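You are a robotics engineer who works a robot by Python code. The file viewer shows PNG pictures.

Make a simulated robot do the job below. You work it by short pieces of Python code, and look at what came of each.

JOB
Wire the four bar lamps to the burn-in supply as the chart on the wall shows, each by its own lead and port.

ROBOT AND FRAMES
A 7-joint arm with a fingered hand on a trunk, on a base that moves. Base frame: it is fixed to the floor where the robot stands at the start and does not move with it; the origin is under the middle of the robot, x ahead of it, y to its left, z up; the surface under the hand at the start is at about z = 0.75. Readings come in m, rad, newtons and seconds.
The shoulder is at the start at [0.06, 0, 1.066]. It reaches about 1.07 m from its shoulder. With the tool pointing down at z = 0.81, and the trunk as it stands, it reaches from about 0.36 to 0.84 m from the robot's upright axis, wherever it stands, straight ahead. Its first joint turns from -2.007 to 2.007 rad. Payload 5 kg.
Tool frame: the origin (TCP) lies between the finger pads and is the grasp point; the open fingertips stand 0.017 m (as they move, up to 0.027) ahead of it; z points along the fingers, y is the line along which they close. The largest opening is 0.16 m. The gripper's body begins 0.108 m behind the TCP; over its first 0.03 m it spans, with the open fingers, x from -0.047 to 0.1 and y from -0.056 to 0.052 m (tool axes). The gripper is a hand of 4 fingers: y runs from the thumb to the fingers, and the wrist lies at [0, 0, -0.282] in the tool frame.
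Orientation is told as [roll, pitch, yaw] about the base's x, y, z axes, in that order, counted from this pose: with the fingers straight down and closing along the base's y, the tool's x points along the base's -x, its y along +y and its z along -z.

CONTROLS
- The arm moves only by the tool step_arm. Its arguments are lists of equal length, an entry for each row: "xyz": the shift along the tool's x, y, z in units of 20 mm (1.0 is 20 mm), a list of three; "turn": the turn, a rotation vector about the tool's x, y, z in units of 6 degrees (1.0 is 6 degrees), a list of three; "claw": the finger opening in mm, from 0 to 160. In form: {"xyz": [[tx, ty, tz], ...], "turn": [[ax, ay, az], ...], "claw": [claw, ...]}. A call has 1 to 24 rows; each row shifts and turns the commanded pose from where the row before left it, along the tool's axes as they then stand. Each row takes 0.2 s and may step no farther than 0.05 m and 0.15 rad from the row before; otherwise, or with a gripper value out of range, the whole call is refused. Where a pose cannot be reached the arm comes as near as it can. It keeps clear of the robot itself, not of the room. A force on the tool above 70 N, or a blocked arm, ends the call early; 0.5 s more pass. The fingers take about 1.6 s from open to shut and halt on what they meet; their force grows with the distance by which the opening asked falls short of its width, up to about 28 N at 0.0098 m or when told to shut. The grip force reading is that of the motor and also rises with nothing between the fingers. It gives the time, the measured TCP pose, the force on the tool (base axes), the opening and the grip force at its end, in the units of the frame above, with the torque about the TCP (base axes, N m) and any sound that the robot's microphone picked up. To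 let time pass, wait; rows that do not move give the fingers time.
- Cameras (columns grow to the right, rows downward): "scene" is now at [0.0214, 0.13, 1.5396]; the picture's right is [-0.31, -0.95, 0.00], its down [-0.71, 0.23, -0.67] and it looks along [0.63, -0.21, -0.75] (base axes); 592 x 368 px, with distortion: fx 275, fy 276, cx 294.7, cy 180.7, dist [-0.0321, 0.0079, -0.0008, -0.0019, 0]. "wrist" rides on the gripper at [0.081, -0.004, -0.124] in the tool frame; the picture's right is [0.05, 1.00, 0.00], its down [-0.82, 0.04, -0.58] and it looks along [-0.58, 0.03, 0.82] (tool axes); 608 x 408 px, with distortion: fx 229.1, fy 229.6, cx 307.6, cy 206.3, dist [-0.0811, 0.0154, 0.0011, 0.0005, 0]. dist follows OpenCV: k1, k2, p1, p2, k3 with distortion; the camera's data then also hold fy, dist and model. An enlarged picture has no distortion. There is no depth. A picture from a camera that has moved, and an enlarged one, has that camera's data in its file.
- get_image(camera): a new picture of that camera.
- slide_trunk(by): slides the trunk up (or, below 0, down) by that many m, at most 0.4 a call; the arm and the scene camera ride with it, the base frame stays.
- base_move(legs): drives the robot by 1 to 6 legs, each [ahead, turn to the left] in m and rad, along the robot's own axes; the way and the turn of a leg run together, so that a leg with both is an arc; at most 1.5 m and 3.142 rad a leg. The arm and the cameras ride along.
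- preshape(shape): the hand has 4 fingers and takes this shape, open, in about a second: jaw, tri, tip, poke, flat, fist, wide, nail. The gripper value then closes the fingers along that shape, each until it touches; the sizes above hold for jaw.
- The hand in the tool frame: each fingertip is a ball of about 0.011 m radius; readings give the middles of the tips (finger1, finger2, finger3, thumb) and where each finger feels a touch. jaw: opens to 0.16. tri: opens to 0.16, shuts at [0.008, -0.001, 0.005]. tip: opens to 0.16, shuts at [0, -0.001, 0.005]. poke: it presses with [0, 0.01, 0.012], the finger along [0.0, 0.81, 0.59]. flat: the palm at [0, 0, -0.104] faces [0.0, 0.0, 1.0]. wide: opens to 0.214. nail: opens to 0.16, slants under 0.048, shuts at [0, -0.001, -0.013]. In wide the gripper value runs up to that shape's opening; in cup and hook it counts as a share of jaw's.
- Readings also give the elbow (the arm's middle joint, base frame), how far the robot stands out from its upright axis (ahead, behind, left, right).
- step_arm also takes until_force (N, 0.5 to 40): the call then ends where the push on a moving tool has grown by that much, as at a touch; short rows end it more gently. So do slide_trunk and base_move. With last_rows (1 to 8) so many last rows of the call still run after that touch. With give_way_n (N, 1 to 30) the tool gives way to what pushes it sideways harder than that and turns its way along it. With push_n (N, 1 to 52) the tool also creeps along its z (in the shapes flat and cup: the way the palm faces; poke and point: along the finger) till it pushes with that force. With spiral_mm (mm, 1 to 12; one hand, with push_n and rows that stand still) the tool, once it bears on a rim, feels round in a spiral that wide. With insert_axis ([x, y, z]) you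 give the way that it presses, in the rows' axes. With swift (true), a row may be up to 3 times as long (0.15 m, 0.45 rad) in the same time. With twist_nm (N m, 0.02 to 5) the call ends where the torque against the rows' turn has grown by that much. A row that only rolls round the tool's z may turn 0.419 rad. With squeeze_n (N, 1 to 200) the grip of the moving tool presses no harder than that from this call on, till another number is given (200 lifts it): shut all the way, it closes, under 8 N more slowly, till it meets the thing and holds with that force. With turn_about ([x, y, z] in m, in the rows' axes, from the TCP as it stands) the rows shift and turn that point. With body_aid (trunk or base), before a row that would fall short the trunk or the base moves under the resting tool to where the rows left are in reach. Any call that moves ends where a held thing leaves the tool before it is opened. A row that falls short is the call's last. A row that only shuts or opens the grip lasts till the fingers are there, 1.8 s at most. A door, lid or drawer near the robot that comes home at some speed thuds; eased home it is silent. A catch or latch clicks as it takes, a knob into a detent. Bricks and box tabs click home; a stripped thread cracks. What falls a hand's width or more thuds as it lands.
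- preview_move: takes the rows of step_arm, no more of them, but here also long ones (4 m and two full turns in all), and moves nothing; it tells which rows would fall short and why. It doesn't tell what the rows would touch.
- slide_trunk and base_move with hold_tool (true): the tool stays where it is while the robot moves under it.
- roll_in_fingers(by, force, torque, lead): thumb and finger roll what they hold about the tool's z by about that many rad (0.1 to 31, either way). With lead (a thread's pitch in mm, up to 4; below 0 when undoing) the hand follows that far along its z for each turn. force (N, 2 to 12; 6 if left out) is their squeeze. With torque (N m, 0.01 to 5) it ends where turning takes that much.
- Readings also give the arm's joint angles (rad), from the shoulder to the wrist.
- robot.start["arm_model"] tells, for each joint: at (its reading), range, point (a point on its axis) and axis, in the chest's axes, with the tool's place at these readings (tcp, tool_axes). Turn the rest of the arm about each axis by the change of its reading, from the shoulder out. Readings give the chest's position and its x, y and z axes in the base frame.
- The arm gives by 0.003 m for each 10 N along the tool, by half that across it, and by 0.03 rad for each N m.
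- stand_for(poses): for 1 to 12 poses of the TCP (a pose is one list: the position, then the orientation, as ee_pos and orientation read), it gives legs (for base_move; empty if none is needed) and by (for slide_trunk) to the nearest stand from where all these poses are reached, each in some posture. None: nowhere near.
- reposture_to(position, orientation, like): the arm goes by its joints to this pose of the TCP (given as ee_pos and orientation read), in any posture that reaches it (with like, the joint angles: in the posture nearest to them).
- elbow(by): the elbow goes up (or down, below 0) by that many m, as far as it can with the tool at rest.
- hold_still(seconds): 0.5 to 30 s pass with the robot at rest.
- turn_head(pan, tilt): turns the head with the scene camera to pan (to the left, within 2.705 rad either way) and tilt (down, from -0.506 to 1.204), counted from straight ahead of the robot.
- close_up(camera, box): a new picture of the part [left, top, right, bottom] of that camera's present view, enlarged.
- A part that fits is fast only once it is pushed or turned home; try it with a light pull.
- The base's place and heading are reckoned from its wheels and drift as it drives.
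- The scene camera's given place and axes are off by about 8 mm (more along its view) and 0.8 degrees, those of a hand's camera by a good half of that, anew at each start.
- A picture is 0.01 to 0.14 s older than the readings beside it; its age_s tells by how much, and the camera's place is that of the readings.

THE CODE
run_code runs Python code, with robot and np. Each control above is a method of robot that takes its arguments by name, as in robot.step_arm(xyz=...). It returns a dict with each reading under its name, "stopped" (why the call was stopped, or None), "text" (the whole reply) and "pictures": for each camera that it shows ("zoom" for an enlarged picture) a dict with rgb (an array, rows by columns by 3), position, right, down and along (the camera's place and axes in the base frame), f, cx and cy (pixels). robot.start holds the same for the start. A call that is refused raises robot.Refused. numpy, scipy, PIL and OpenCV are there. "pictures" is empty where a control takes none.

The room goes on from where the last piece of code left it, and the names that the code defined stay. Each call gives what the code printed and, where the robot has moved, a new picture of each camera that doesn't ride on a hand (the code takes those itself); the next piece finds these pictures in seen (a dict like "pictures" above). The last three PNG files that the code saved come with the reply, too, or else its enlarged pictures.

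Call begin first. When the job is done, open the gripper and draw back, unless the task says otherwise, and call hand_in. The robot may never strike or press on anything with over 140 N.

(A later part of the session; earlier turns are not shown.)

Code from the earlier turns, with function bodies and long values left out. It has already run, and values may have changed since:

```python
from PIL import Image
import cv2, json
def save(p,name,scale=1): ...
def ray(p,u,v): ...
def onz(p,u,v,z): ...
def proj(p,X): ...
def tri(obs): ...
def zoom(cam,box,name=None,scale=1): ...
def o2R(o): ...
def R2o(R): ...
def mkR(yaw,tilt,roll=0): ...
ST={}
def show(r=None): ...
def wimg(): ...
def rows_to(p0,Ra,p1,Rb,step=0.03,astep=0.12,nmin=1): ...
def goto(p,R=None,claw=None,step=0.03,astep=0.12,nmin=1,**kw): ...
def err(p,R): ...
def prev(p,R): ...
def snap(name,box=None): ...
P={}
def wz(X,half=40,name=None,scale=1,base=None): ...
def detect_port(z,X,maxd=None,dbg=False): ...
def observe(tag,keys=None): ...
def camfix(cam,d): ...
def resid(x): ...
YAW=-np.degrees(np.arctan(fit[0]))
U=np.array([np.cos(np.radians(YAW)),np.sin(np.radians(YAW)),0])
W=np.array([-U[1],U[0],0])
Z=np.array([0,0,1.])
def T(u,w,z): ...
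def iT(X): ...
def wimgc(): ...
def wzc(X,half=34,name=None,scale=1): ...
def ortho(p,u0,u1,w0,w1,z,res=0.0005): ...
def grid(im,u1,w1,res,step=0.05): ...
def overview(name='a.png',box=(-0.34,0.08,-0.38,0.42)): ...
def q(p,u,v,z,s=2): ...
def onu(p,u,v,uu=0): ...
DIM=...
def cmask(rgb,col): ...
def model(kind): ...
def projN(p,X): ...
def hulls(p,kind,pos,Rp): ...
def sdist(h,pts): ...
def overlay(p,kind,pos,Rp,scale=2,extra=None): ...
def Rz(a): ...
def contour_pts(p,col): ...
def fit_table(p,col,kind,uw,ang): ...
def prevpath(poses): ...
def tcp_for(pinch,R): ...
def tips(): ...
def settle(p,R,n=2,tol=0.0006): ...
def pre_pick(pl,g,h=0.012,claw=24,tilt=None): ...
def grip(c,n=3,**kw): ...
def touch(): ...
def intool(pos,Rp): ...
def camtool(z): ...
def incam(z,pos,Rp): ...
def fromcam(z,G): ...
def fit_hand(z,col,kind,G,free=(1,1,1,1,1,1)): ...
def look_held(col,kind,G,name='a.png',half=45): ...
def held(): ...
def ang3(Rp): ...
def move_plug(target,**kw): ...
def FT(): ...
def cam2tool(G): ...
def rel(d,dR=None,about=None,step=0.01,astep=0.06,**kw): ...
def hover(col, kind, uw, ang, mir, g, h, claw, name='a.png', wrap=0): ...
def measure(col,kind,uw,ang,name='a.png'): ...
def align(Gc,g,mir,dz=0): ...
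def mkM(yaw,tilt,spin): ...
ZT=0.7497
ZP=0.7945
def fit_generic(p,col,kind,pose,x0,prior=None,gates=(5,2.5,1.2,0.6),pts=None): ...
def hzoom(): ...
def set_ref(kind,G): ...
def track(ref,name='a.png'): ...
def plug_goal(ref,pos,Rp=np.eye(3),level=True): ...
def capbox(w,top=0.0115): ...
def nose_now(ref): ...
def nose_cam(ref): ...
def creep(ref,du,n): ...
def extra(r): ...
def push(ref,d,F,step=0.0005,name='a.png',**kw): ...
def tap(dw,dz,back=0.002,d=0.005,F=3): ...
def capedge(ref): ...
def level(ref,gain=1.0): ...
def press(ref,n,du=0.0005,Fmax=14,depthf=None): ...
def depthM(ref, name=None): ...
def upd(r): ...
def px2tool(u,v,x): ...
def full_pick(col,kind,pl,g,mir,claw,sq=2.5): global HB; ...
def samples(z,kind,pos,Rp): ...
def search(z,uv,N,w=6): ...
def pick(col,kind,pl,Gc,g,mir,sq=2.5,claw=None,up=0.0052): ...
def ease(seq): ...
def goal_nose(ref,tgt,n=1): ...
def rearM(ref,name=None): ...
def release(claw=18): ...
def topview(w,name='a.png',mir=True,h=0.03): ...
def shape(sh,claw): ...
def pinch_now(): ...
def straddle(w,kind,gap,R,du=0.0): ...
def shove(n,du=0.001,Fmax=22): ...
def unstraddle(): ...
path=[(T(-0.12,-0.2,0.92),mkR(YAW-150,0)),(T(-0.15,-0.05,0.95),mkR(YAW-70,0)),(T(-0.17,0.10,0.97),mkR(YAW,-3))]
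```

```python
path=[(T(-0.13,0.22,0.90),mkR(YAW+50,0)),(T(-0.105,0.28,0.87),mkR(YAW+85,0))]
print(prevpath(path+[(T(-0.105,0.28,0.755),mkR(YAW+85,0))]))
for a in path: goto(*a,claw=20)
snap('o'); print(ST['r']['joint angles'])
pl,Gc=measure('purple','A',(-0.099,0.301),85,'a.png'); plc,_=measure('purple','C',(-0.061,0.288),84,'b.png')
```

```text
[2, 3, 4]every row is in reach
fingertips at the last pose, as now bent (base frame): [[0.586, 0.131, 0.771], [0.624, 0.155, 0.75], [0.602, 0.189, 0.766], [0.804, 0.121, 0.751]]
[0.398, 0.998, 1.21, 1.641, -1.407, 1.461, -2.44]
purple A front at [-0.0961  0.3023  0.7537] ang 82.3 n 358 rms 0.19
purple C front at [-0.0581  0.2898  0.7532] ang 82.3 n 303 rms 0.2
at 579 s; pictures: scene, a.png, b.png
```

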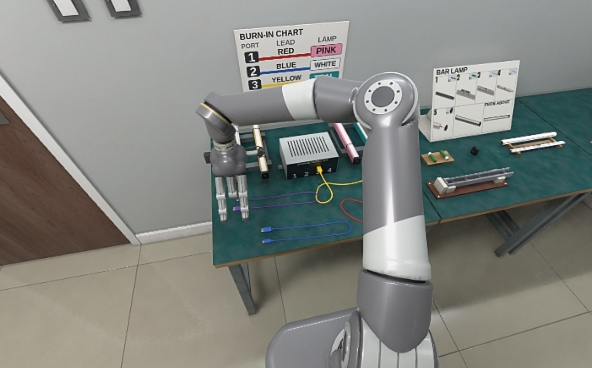

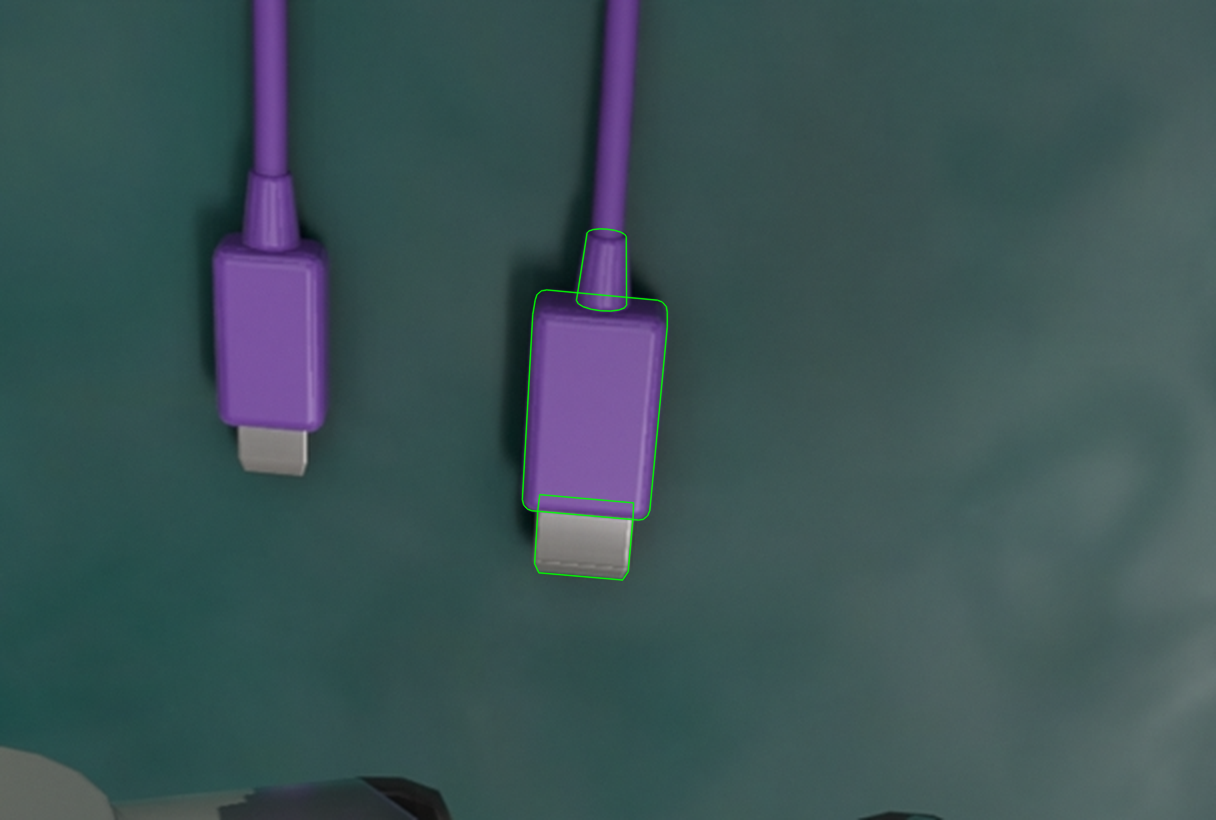

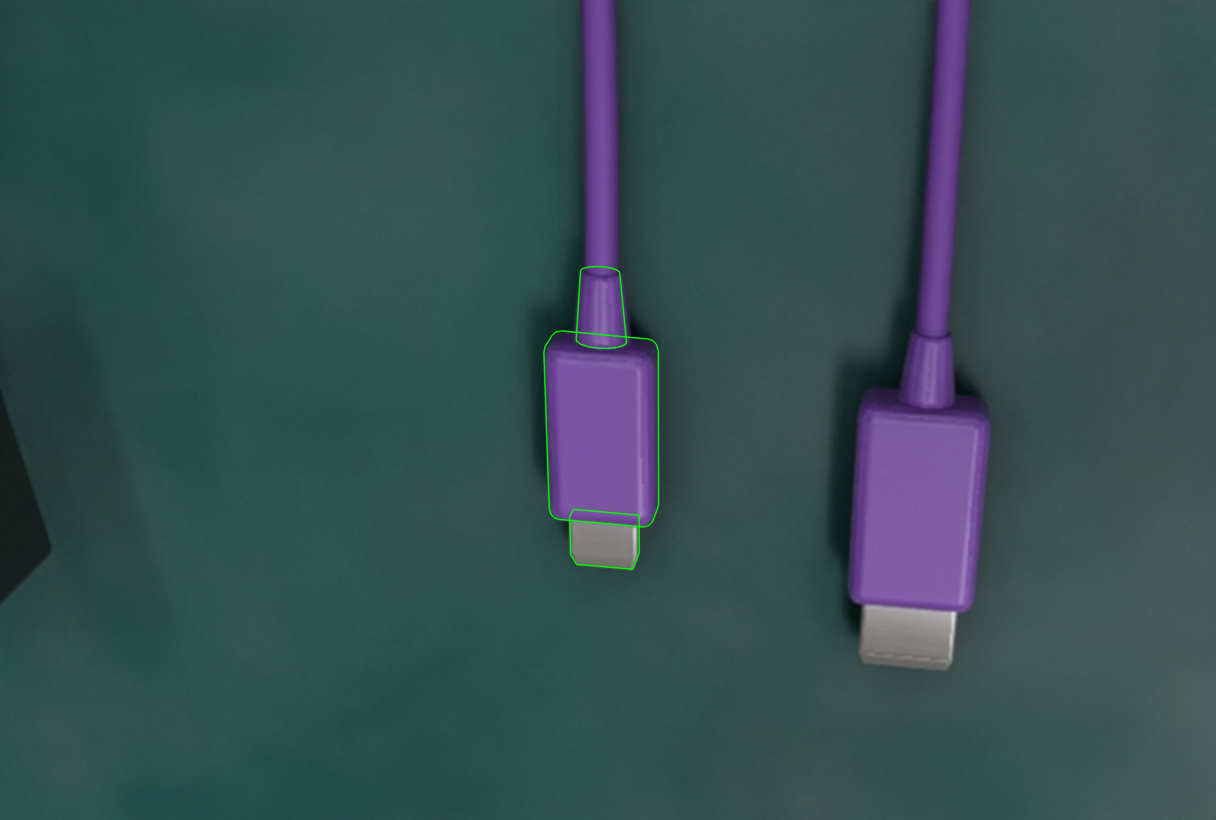

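```python
REF=full_pick('purple','A',pl,0.016,False,20,sq=3)
rel(Z*0.008,step=0.004); snap('o'); track(REF,None)
goto(T(-0.168,0.272,ST['p'][2]),mkR(YAW+100,0),step=0.005,astep=0.03); snap('o'); track(REF,None)
rel(-Z*0.0075,step=0.0015,until_force=2); show(); grip(12,2); grip(24,2); rel(Z*0.04,step=0.008); snap('o')
pla,_=measure('purple','A',(-0.171,0.288),100,'a.png')
zoom('scene',[200,130,380,260],'c.png',2)
```

```text
purple A front at [-0.0962  0.3008  0.7537] ang 82.3 n 540 rms 0.16
align mm [-0.9 -0.2 15.5] dyaw -0.4
purple A front at [-0.0967  0.3018  0.7537] ang 82.4 n 561 rms 0.14
align mm [-0.6 -0.3  6.6] dyaw 0.2
STOP stopped in row 11: the force on the tool changed by as much as was asked; the commanded pose now lies on the row's line, as far along as the tool got
t 588.5 p [0.7182, 0.1463, 0.7533] o [-0.3 -0.3 76.7] F [-0.7, -1.1, 2.5] T [-0.05, -0.05, 0.01] w 0.0196 gf 0.1 stop stopped in row 11: the force on the tool changed by as much as was asked; the commanded pose now lies on the row's line, as far along as the tool got
['touch: [-, -, -, [-0.0005, -0.035, -0.0058]]']
t 590.2 p [0.7178, 0.1464, 0.7537] o [ 0.2 -0.3 76.8] F [-1.7, -0.3, 2.8] T [0.03, 0.25, -0.05] w 0.0089 gf 2.8 stop None
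[[0.0294, 0.1137, -0.0064], [0.0, 0.0145, -0.0117], [-0.0302, 0.1139, -0.0058], [-0.0002, -0.0181, -0.0136]] ['touch: [[0.0299, 0.114, 0.0036], [0.0011, 0.0057, -0.0036], [-0.0304, 0.114, 0.004], [0.0, -0.0098, -0.0037]]']
purple A front at [-0.0976  0.3019  0.7537] ang 83.1 n 424 rms 0.18
in tool [-13.9  -1.6  -0.2]
slip [ -0.54  -0.08   1.35   1.37 -16.27  -0.07] n 121 mad px 0.21 | plug [-0.097   0.3005  0.7663] [  1.2 -16.2  82.8]
slip [ -0.22  -0.05   0.81   1.48 -14.66   0.13] n 121 mad px 0.26 | plug [-0.1665  0.2848  0.7659] [  1.5 -14.5 100. ]
STOP stopped in row 5: the force on the tool changed by as much as was asked; the commanded pose now lies on the row's line, as far along as the tool got
t 597.2 p [0.6496, 0.1375, 0.7551] o [ 0.3  0.  93.7] F [0.7, 0.5, 0.7] T [-0.05, 0.08, 0.03] w 0.0087 gf 2.9 stop stopped in row 5: the force on the tool changed by as much as was asked; the commanded pose now lies on the row's line, as far along as the tool got
purple A front at [-0.1674  0.2852  0.7537] ang 100.4 n 501 rms 0.2
at 601 s; pictures: scene, a.png, c.png
```

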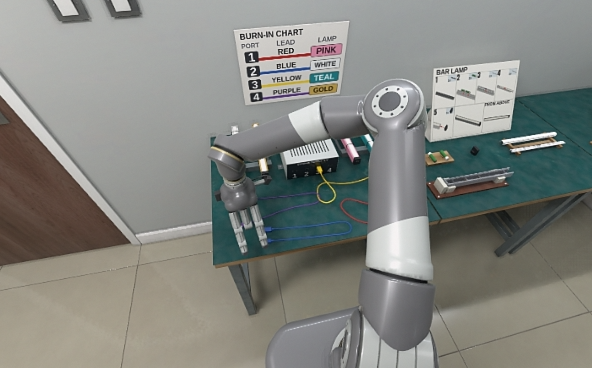

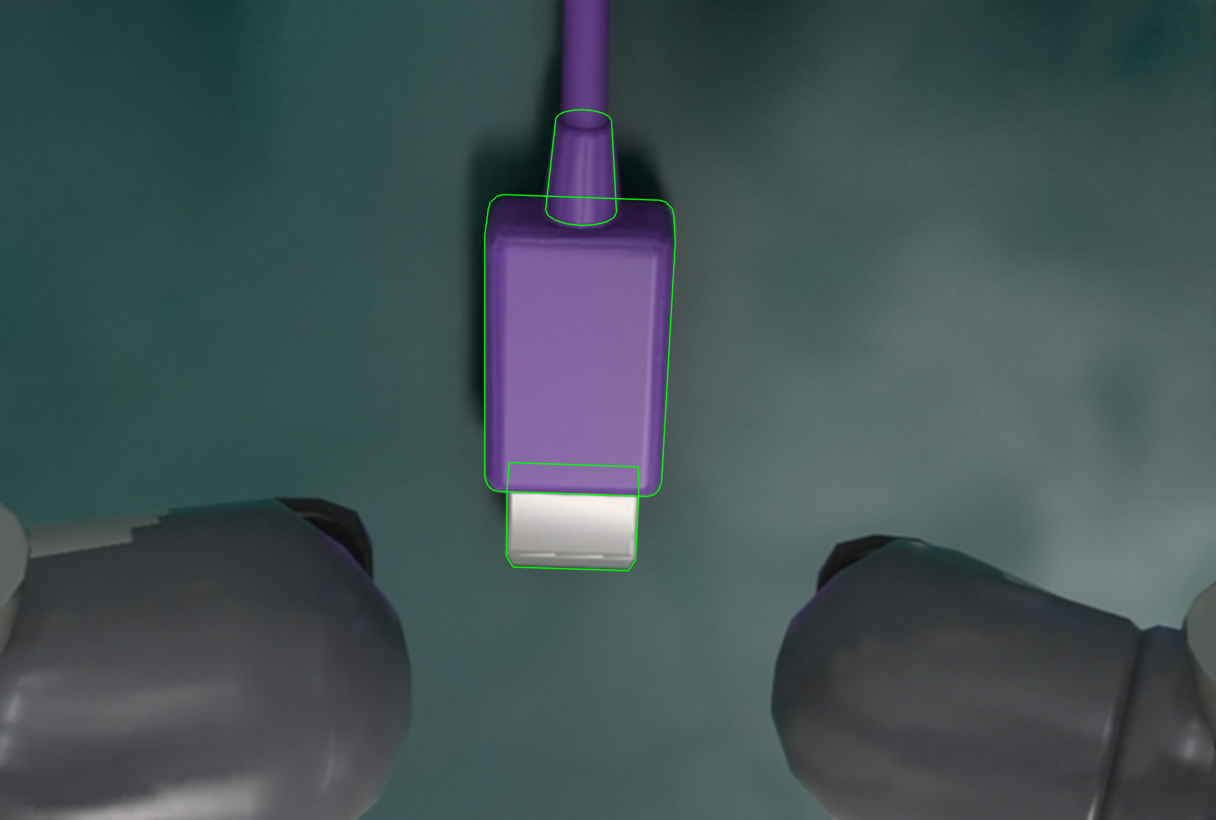

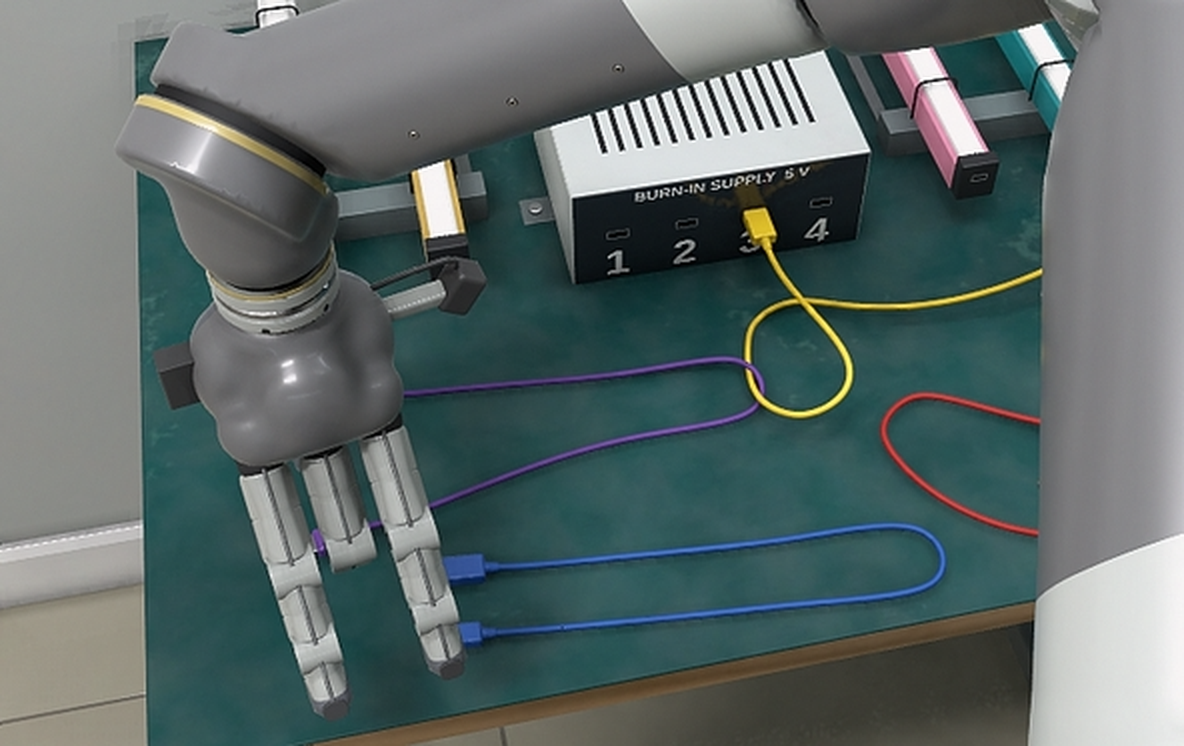

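```python
R=mkR(YAW+85,0,8)
goto(T(-0.10,0.25,0.86),R,claw=12); goto(T(-0.067,0.235,0.85),R); snap('o')
plc,_=measure('purple','C',(-0.058,0.289),82,None); print(iT(ST['p']))
r=goto(T(-0.067,0.235,0.765),R,step=0.004,until_force=3); snap('o'); print(iT(ST['p']),touch())
save(wimg(),'a.png',2)
```

```text
purple C front at [-0.0581  0.2875  0.7532] ang 82.2 n 213 rms 0.2
[-0.06859442  0.2323453   0.85      ]
[-0.0681873   0.23520262  0.7642    ] []
at 609 s; pictures: scene, a.png
```

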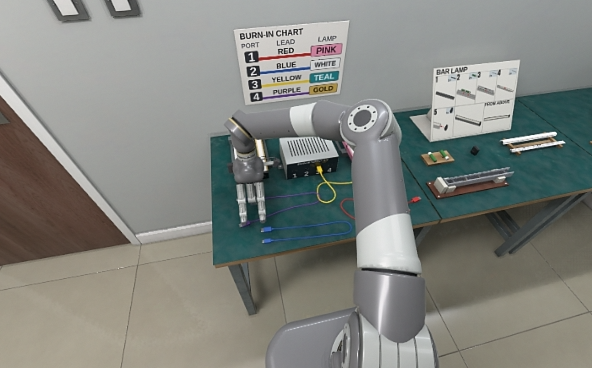

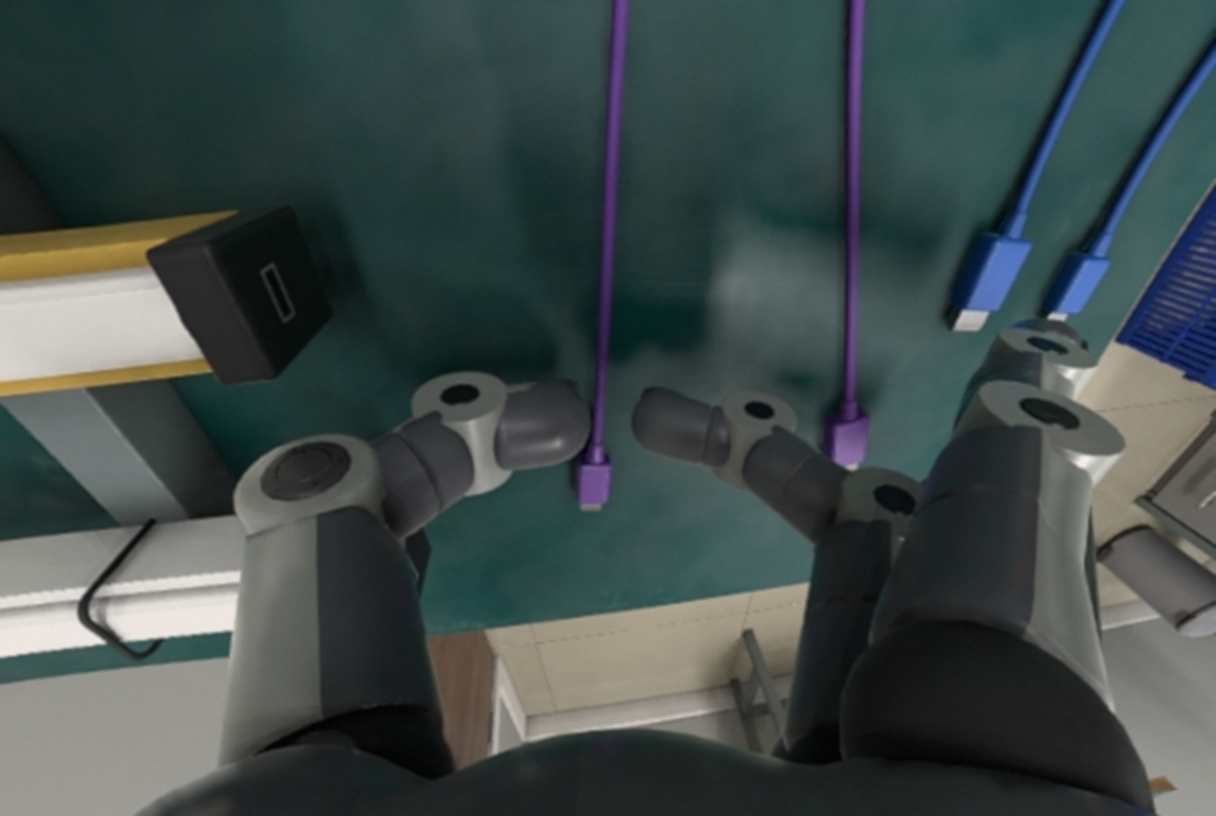

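```python
rel(U*0.002); r=rel(-Z*0.018,step=0.001,until_force=2); show(); print(touch()); rel(Z*0.0008)
rel(-U*0.030+W*0.003,step=0.003,until_force=4); snap('o'); save(wimg(),'a.png',1)
rel(-U*0.027+W*0.008,step=0.003,until_force=4); snap('o'); print(touch()); save(wimg(),'b.png',1)
grip(24,2); rel(Z*0.04,step=0.006); snap('o'); save(wimg(),'c.png',2)
```

```text
STOP stopped in row 18: the force on the tool changed by as much as was asked; the commanded pose now lies on the row's line, as far along as the tool got
t 613.7 p [0.7462, 0.0872, 0.7509] o [ 7.4  0.2 78.8] F [0.2, 0.2, 0.8] T [0.0, 0.0, 0.01] w 0.0119 gf 0.0 stop stopped in row 18: the force on the tool changed by as much as was asked; the commanded pose now lies on the row's line, as far along as the tool got
['touch: [-, -, -, [-0.0001, -0.0197, -0.0006]]']
[]
at 624 s; pictures: scene, a.png, b.png, c.png
```

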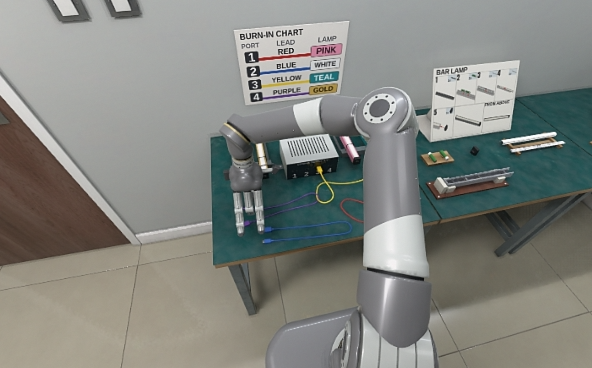

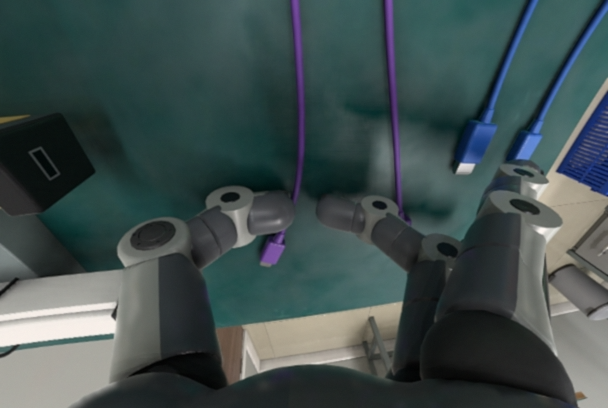

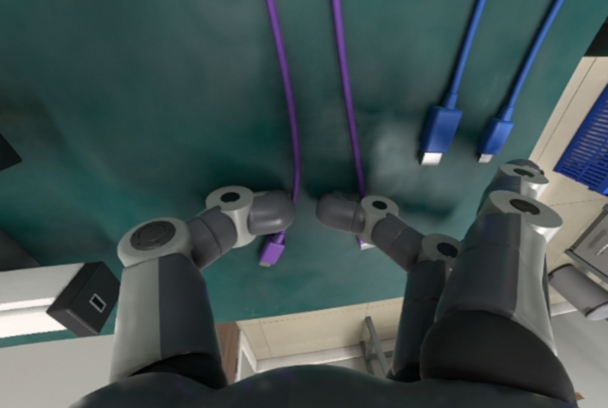

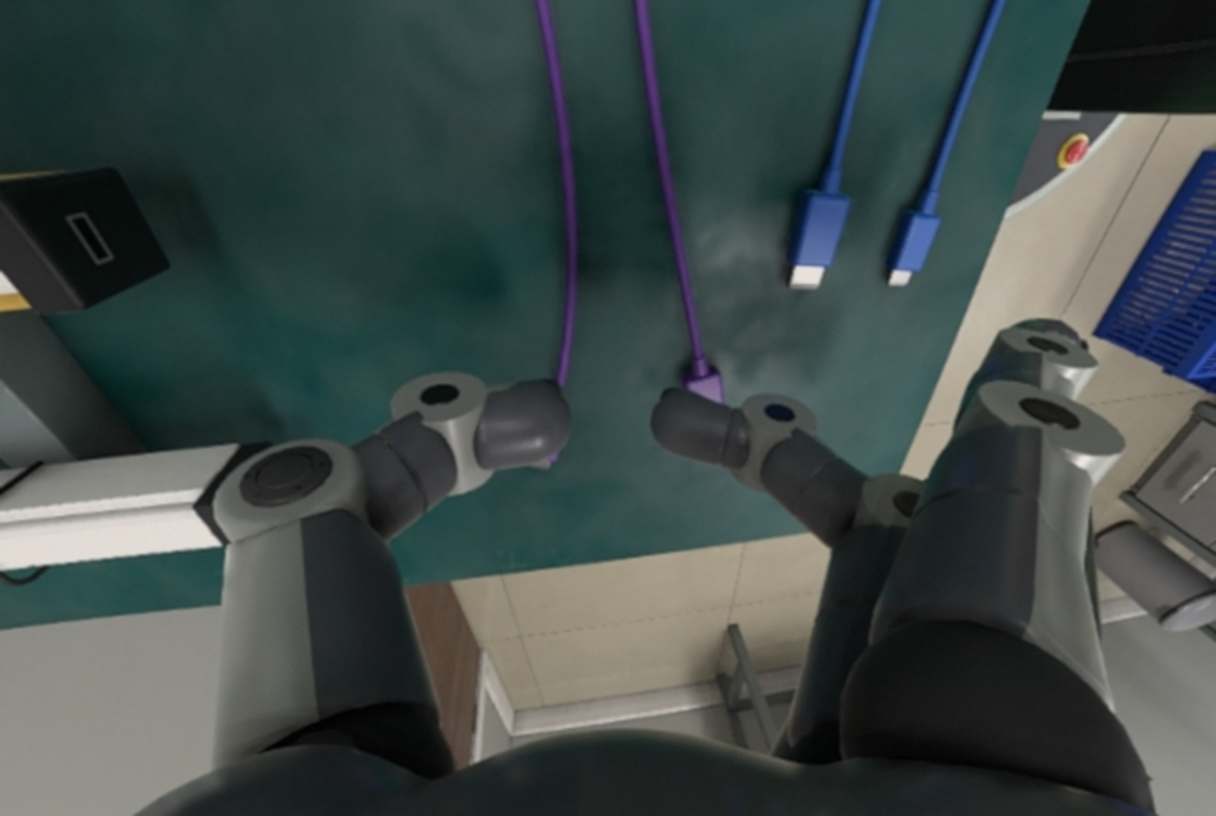

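```python
def auto_find(col,kind,near,rad=0.04):
    # rough plug pose from the colour mask's thick part
    z=wzc(T(near[0],near[1],ZT+0.004),70); res=0.0003; b=(near[0]-rad,near[0]+rad,near[1]-rad,near[1]+rad)
    im=ortho(z,*b,ZT+0.005,res); m=cmask(im,col); th=cv2.morphologyEx(m,cv2.MORPH_OPEN,cv2.getStructuringElement(cv2.MORPH_ELLIPSE,(31,31)))
    n,lab,st,ce=cv2.connectedComponentsWithStats(th); cands=[]
    for i in range(1,n):
        yx=np.argwhere(lab==i); uw=np.c_[b[1]-yx[:,0]*res,b[3]-yx[:,1]*res]; c=uw.mean(0); ax=np.linalg.svd(uw-c,full_matrices=False)[2][0]
        def f(sg):
            q_=c+sg*ax*(DIM[kind]['L']/2+0.006); i_,j_=int((b[1]-q_[0])/res),int((b[3]-q_[1])/res); return m[max(i_-10,0):i_+10,max(j_-10,0):j_+10].sum()
        if f(1)>f(-1): ax=-ax
        cands.append((np.linalg.norm(c-near),c+ax*DIM[kind]['L']/2,np.degrees(np.arctan2(ax[1],ax[0])),len(yx)*res*res*1e6))
    cands.sort(key=lambda c:c[0]); print(cands); return cands[0][1],cands[0][2]
goto(T(-0.11,0.275,0.84),mkR(YAW+75,0),claw=24); snap('o')
uw,an=auto_find('purple','C',np.array([-0.105,0.275])); plc,Gc=measure('purple','C',uw,an,'a.png'); save(wimg(),'b.png',2)
```

```text
[(np.float64(0.012626714372953627), array([-0.09322503,  0.29496519]), np.float64(71.45084719655041), 311.8499999999999)]
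purple C front at [-0.093   0.2959  0.7532] ang 71.6 n 330 rms 0.2
at 625 s; pictures: scene, a.png, b.png
```

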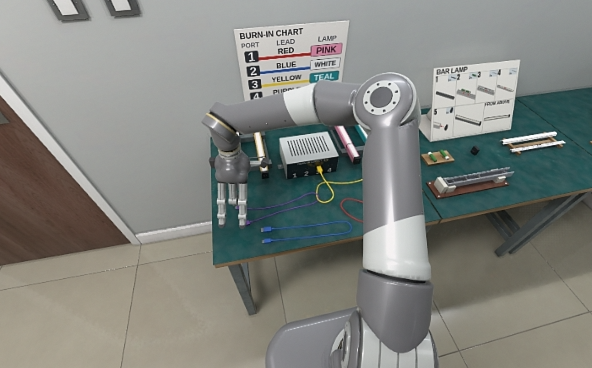

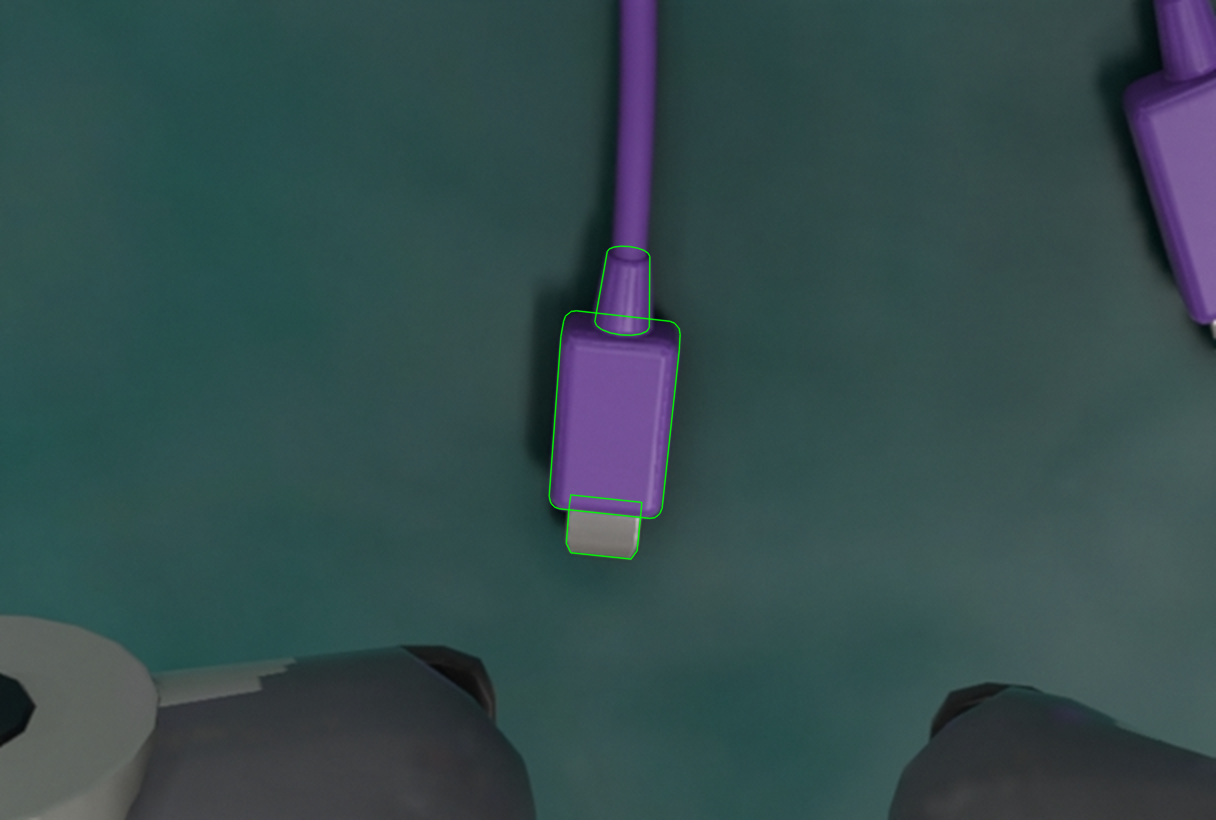

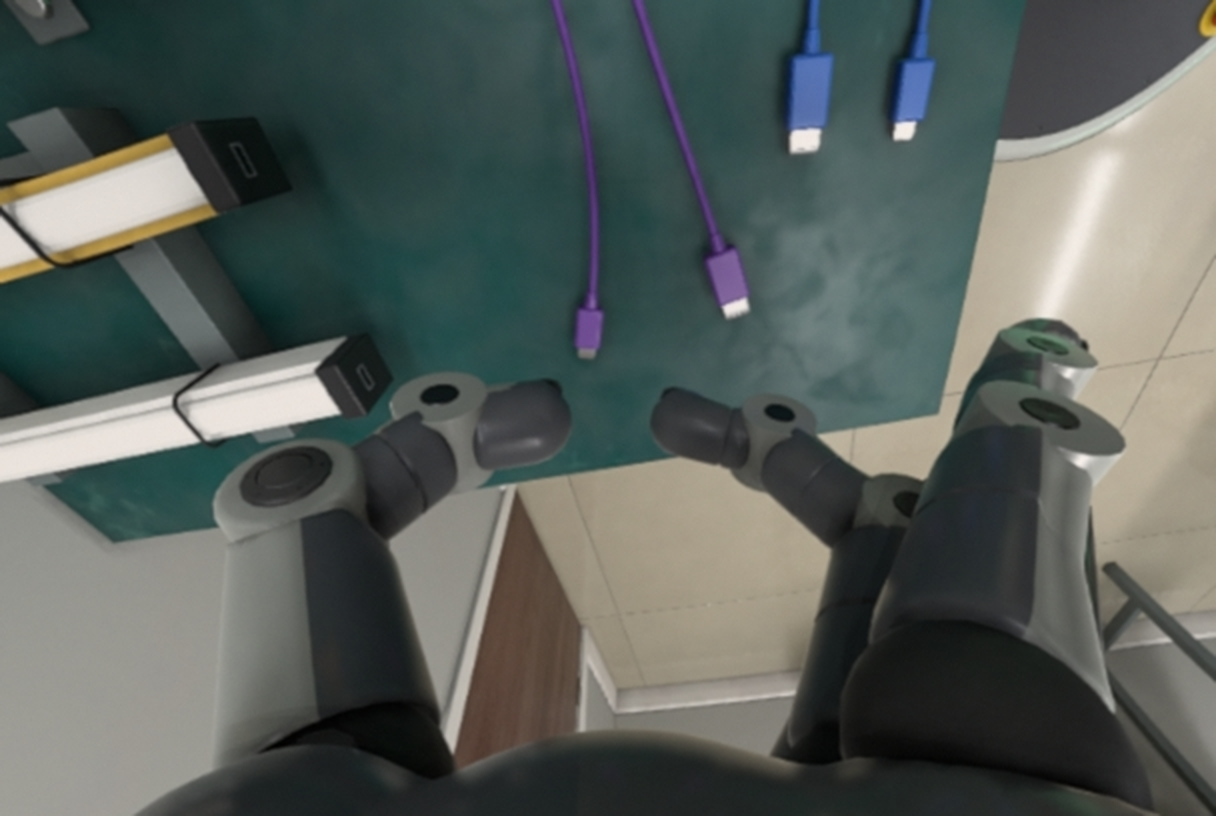

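```python
import inspect
REF=full_pick('purple','C',plc,0.015,False,18,sq=3)
snap('o'); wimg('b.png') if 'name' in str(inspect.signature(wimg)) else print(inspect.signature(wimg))
```

```text
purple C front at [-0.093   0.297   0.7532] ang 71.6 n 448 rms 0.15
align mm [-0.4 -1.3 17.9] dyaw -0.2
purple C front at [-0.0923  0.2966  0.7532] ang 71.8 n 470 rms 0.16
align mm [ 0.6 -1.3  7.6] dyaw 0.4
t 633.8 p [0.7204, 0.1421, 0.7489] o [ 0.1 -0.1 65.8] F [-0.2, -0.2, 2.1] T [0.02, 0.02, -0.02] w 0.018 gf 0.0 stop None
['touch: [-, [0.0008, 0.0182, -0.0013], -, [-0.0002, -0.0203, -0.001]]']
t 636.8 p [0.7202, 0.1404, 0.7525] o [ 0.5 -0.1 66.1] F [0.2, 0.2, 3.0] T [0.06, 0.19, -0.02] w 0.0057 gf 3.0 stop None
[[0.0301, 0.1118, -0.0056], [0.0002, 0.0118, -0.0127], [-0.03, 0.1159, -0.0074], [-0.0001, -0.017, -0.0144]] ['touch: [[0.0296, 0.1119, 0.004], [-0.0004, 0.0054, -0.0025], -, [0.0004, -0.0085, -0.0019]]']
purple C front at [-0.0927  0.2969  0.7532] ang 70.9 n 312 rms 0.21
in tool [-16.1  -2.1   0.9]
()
at 637 s; pictures: scene, a.png
```

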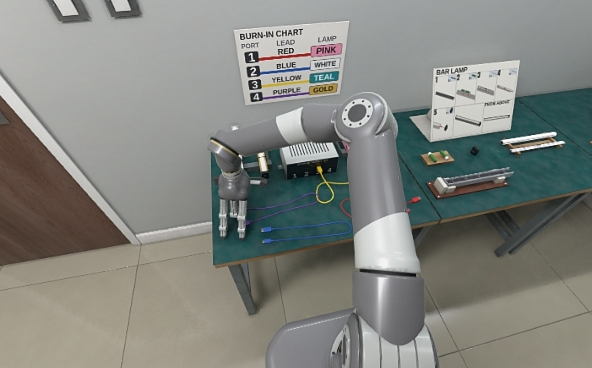

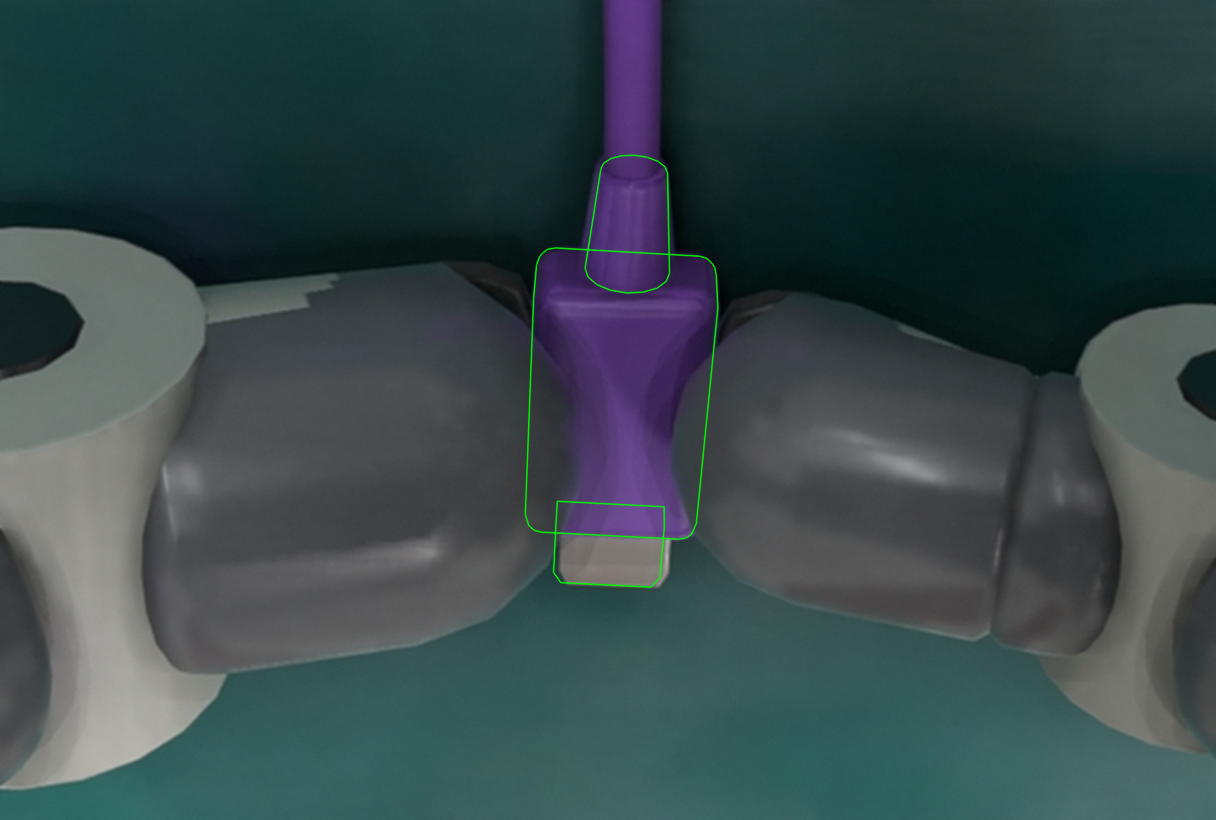

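```python
rel(Z*0.012,step=0.004); snap('o'); show(); track(REF,'a.png')
rel(Z*0.028,step=0.006); snap('o'); show(); track(REF,'b.png'); print(ST['r']['fingertips'],touch())
Image.fromarray(wimg()['rgb']).resize((1216,816)).save('c.png')
```

```text
t 638.9 p [0.72, 0.141, 0.7638] o [ 0.2 -0.1 65.9] F [-0.4, 0.3, -0.3] T [0.0, -0.01, 0.03] w 0.0057 gf 2.8 stop None
slip [-0.1   0.05  0.01 -0.07 -2.1   0.29] n 86 mad px 0.23 | plug [-0.0904  0.2981  0.7623] [-0.3 -2.2 71.2]
t 640.7 p [0.7186, 0.1409, 0.7909] o [ 0.2 -0.1 66. ] F [0.1, -0.6, -0.6] T [-0.01, 0.02, 0.01] w 0.0057 gf 2.6 stop None
slip [ 0.39  0.08 -0.75 -0.11 -1.21  0.4 ] n 86 mad px 0.13 | plug [-0.0908  0.2989  0.7896] [-0.4 -1.2 71.3]
[[0.0303, 0.1109, -0.0042], [0.0002, 0.0118, -0.0127], [-0.0301, 0.1169, -0.0079], [-0.0001, -0.017, -0.0144]] ['touch: [-, [0.0008, 0.0051, -0.0028], -, [-0.0002, -0.0083, -0.0028]]']
at 641 s; pictures: scene, a.png, b.png, c.png
```

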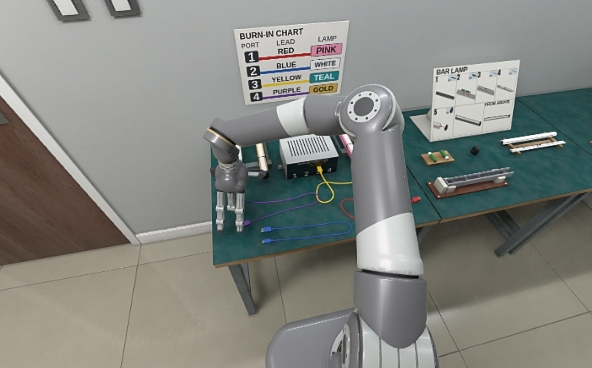

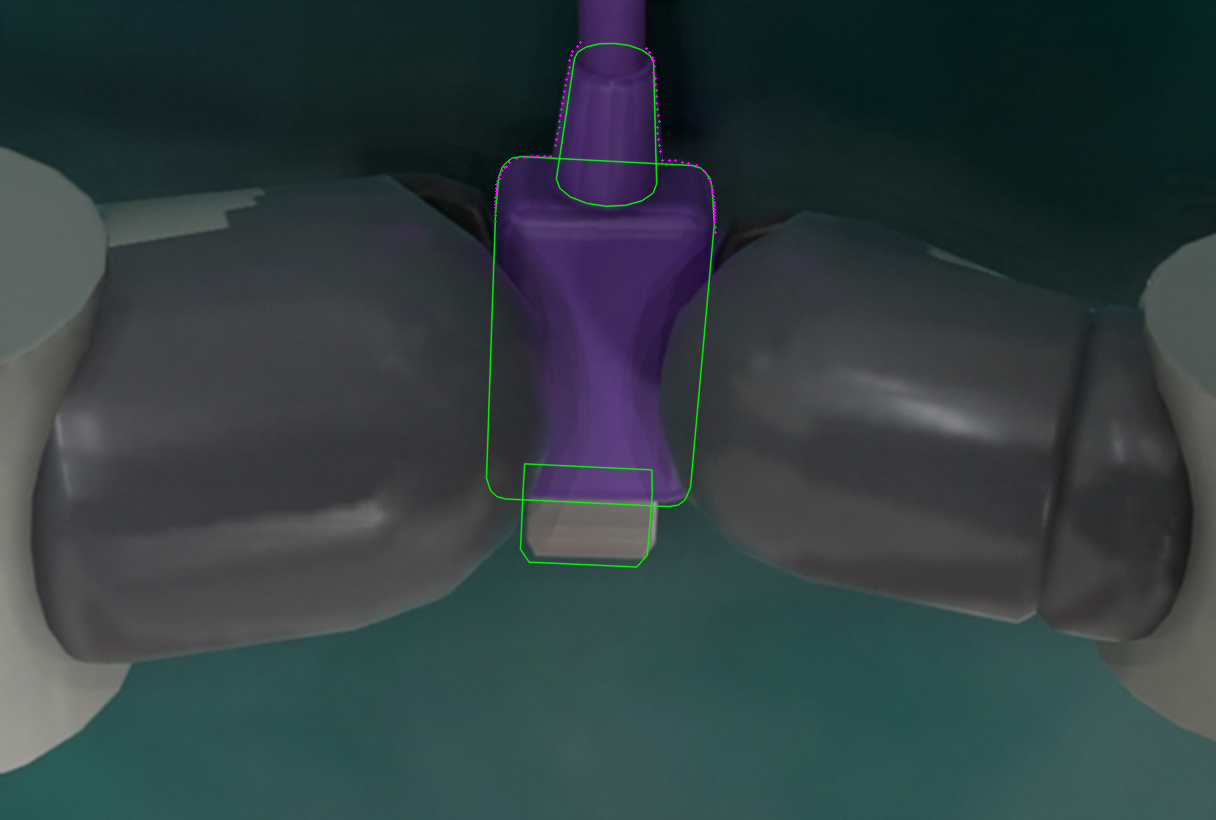

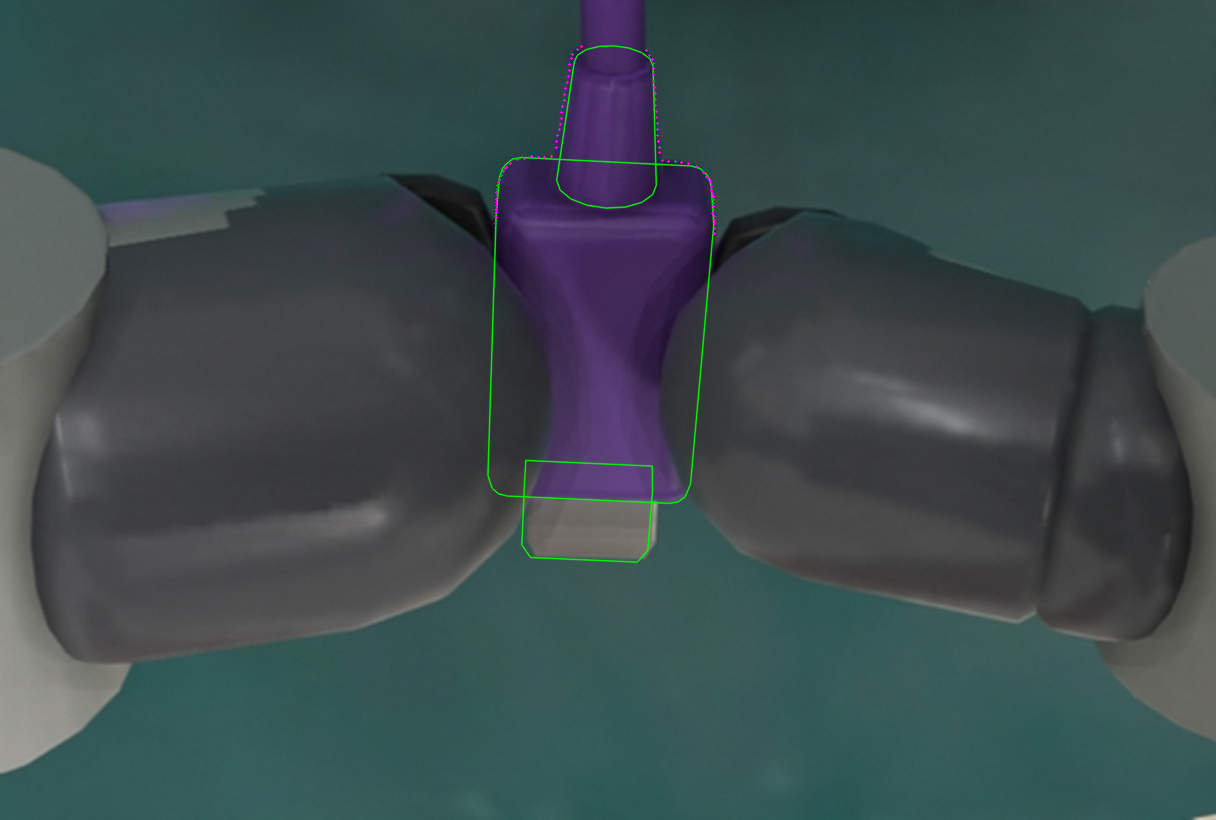

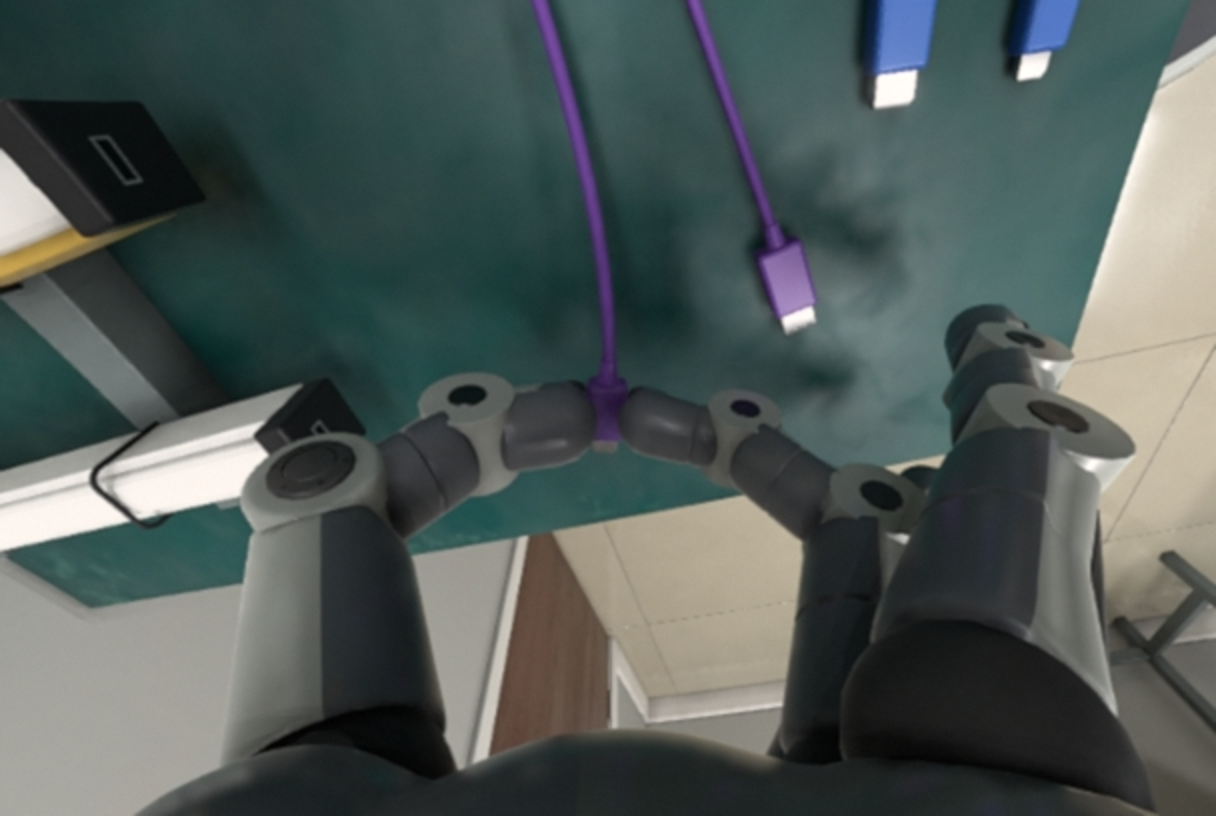

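```python
p,R=plug_goal(REF,T(-0.07,0.24,ZP+0.004),Rz(np.radians(35))); goto(p,R,step=0.008,astep=0.06,until_force=5); snap('o'); show(); track(REF,None)
p,R=plug_goal(REF,T(-0.045,P['gold'],ZP+0.001)); goto(p,R,step=0.008,astep=0.06,until_force=5); snap('o'); show(); track(REF,'a.png'); print(ST['r']['fingertips'],touch())
Image.fromarray(wimg()['rgb']).resize((1216,816)).save('c.png')
```

```text
t 643.8 p [0.7293, 0.0877, 0.8013] o [ 0.7  1.  29.9] F [0.2, -0.1, 0.7] T [-0.01, 0.0, 0.05] w 0.0057 gf 2.8 stop None
slip [ 0.13  0.1  -0.28 -0.3  -2.04  0.32] n 86 mad px 0.25 | plug [-0.07    0.2386  0.7993] [-0. -1. 35.]
STOP stopped in row 18: the force on the tool changed by as much as was asked; the commanded pose now lies on the row's line, as far along as the tool got
t 650.3 p [0.7744, -0.0282, 0.7979] o [0.4 1.4 8. ] F [-3.7, -0.7, 0.6] T [-0.07, -0.11, -0.22] w 0.0049 gf 3.5 stop None
slip [ 0.22  0.44 -0.73 -2.08 -2.04  0.1 ] n 86 mad px 0.25 | plug [-0.0117  0.1234  0.7959] [-2.1 -0.5 13. ]
[[0.0303, 0.1109, -0.0042], [0.0001, 0.0117, -0.0112], [-0.0301, 0.1169, -0.0079], [0.0, -0.017, -0.0141]] ['touch: [-, [-0.0005, 0.0051, -0.0026], -, [-0.0128, -0.0569, -0.0365]]']
at 650 s; pictures: scene, a.png, c.png
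```

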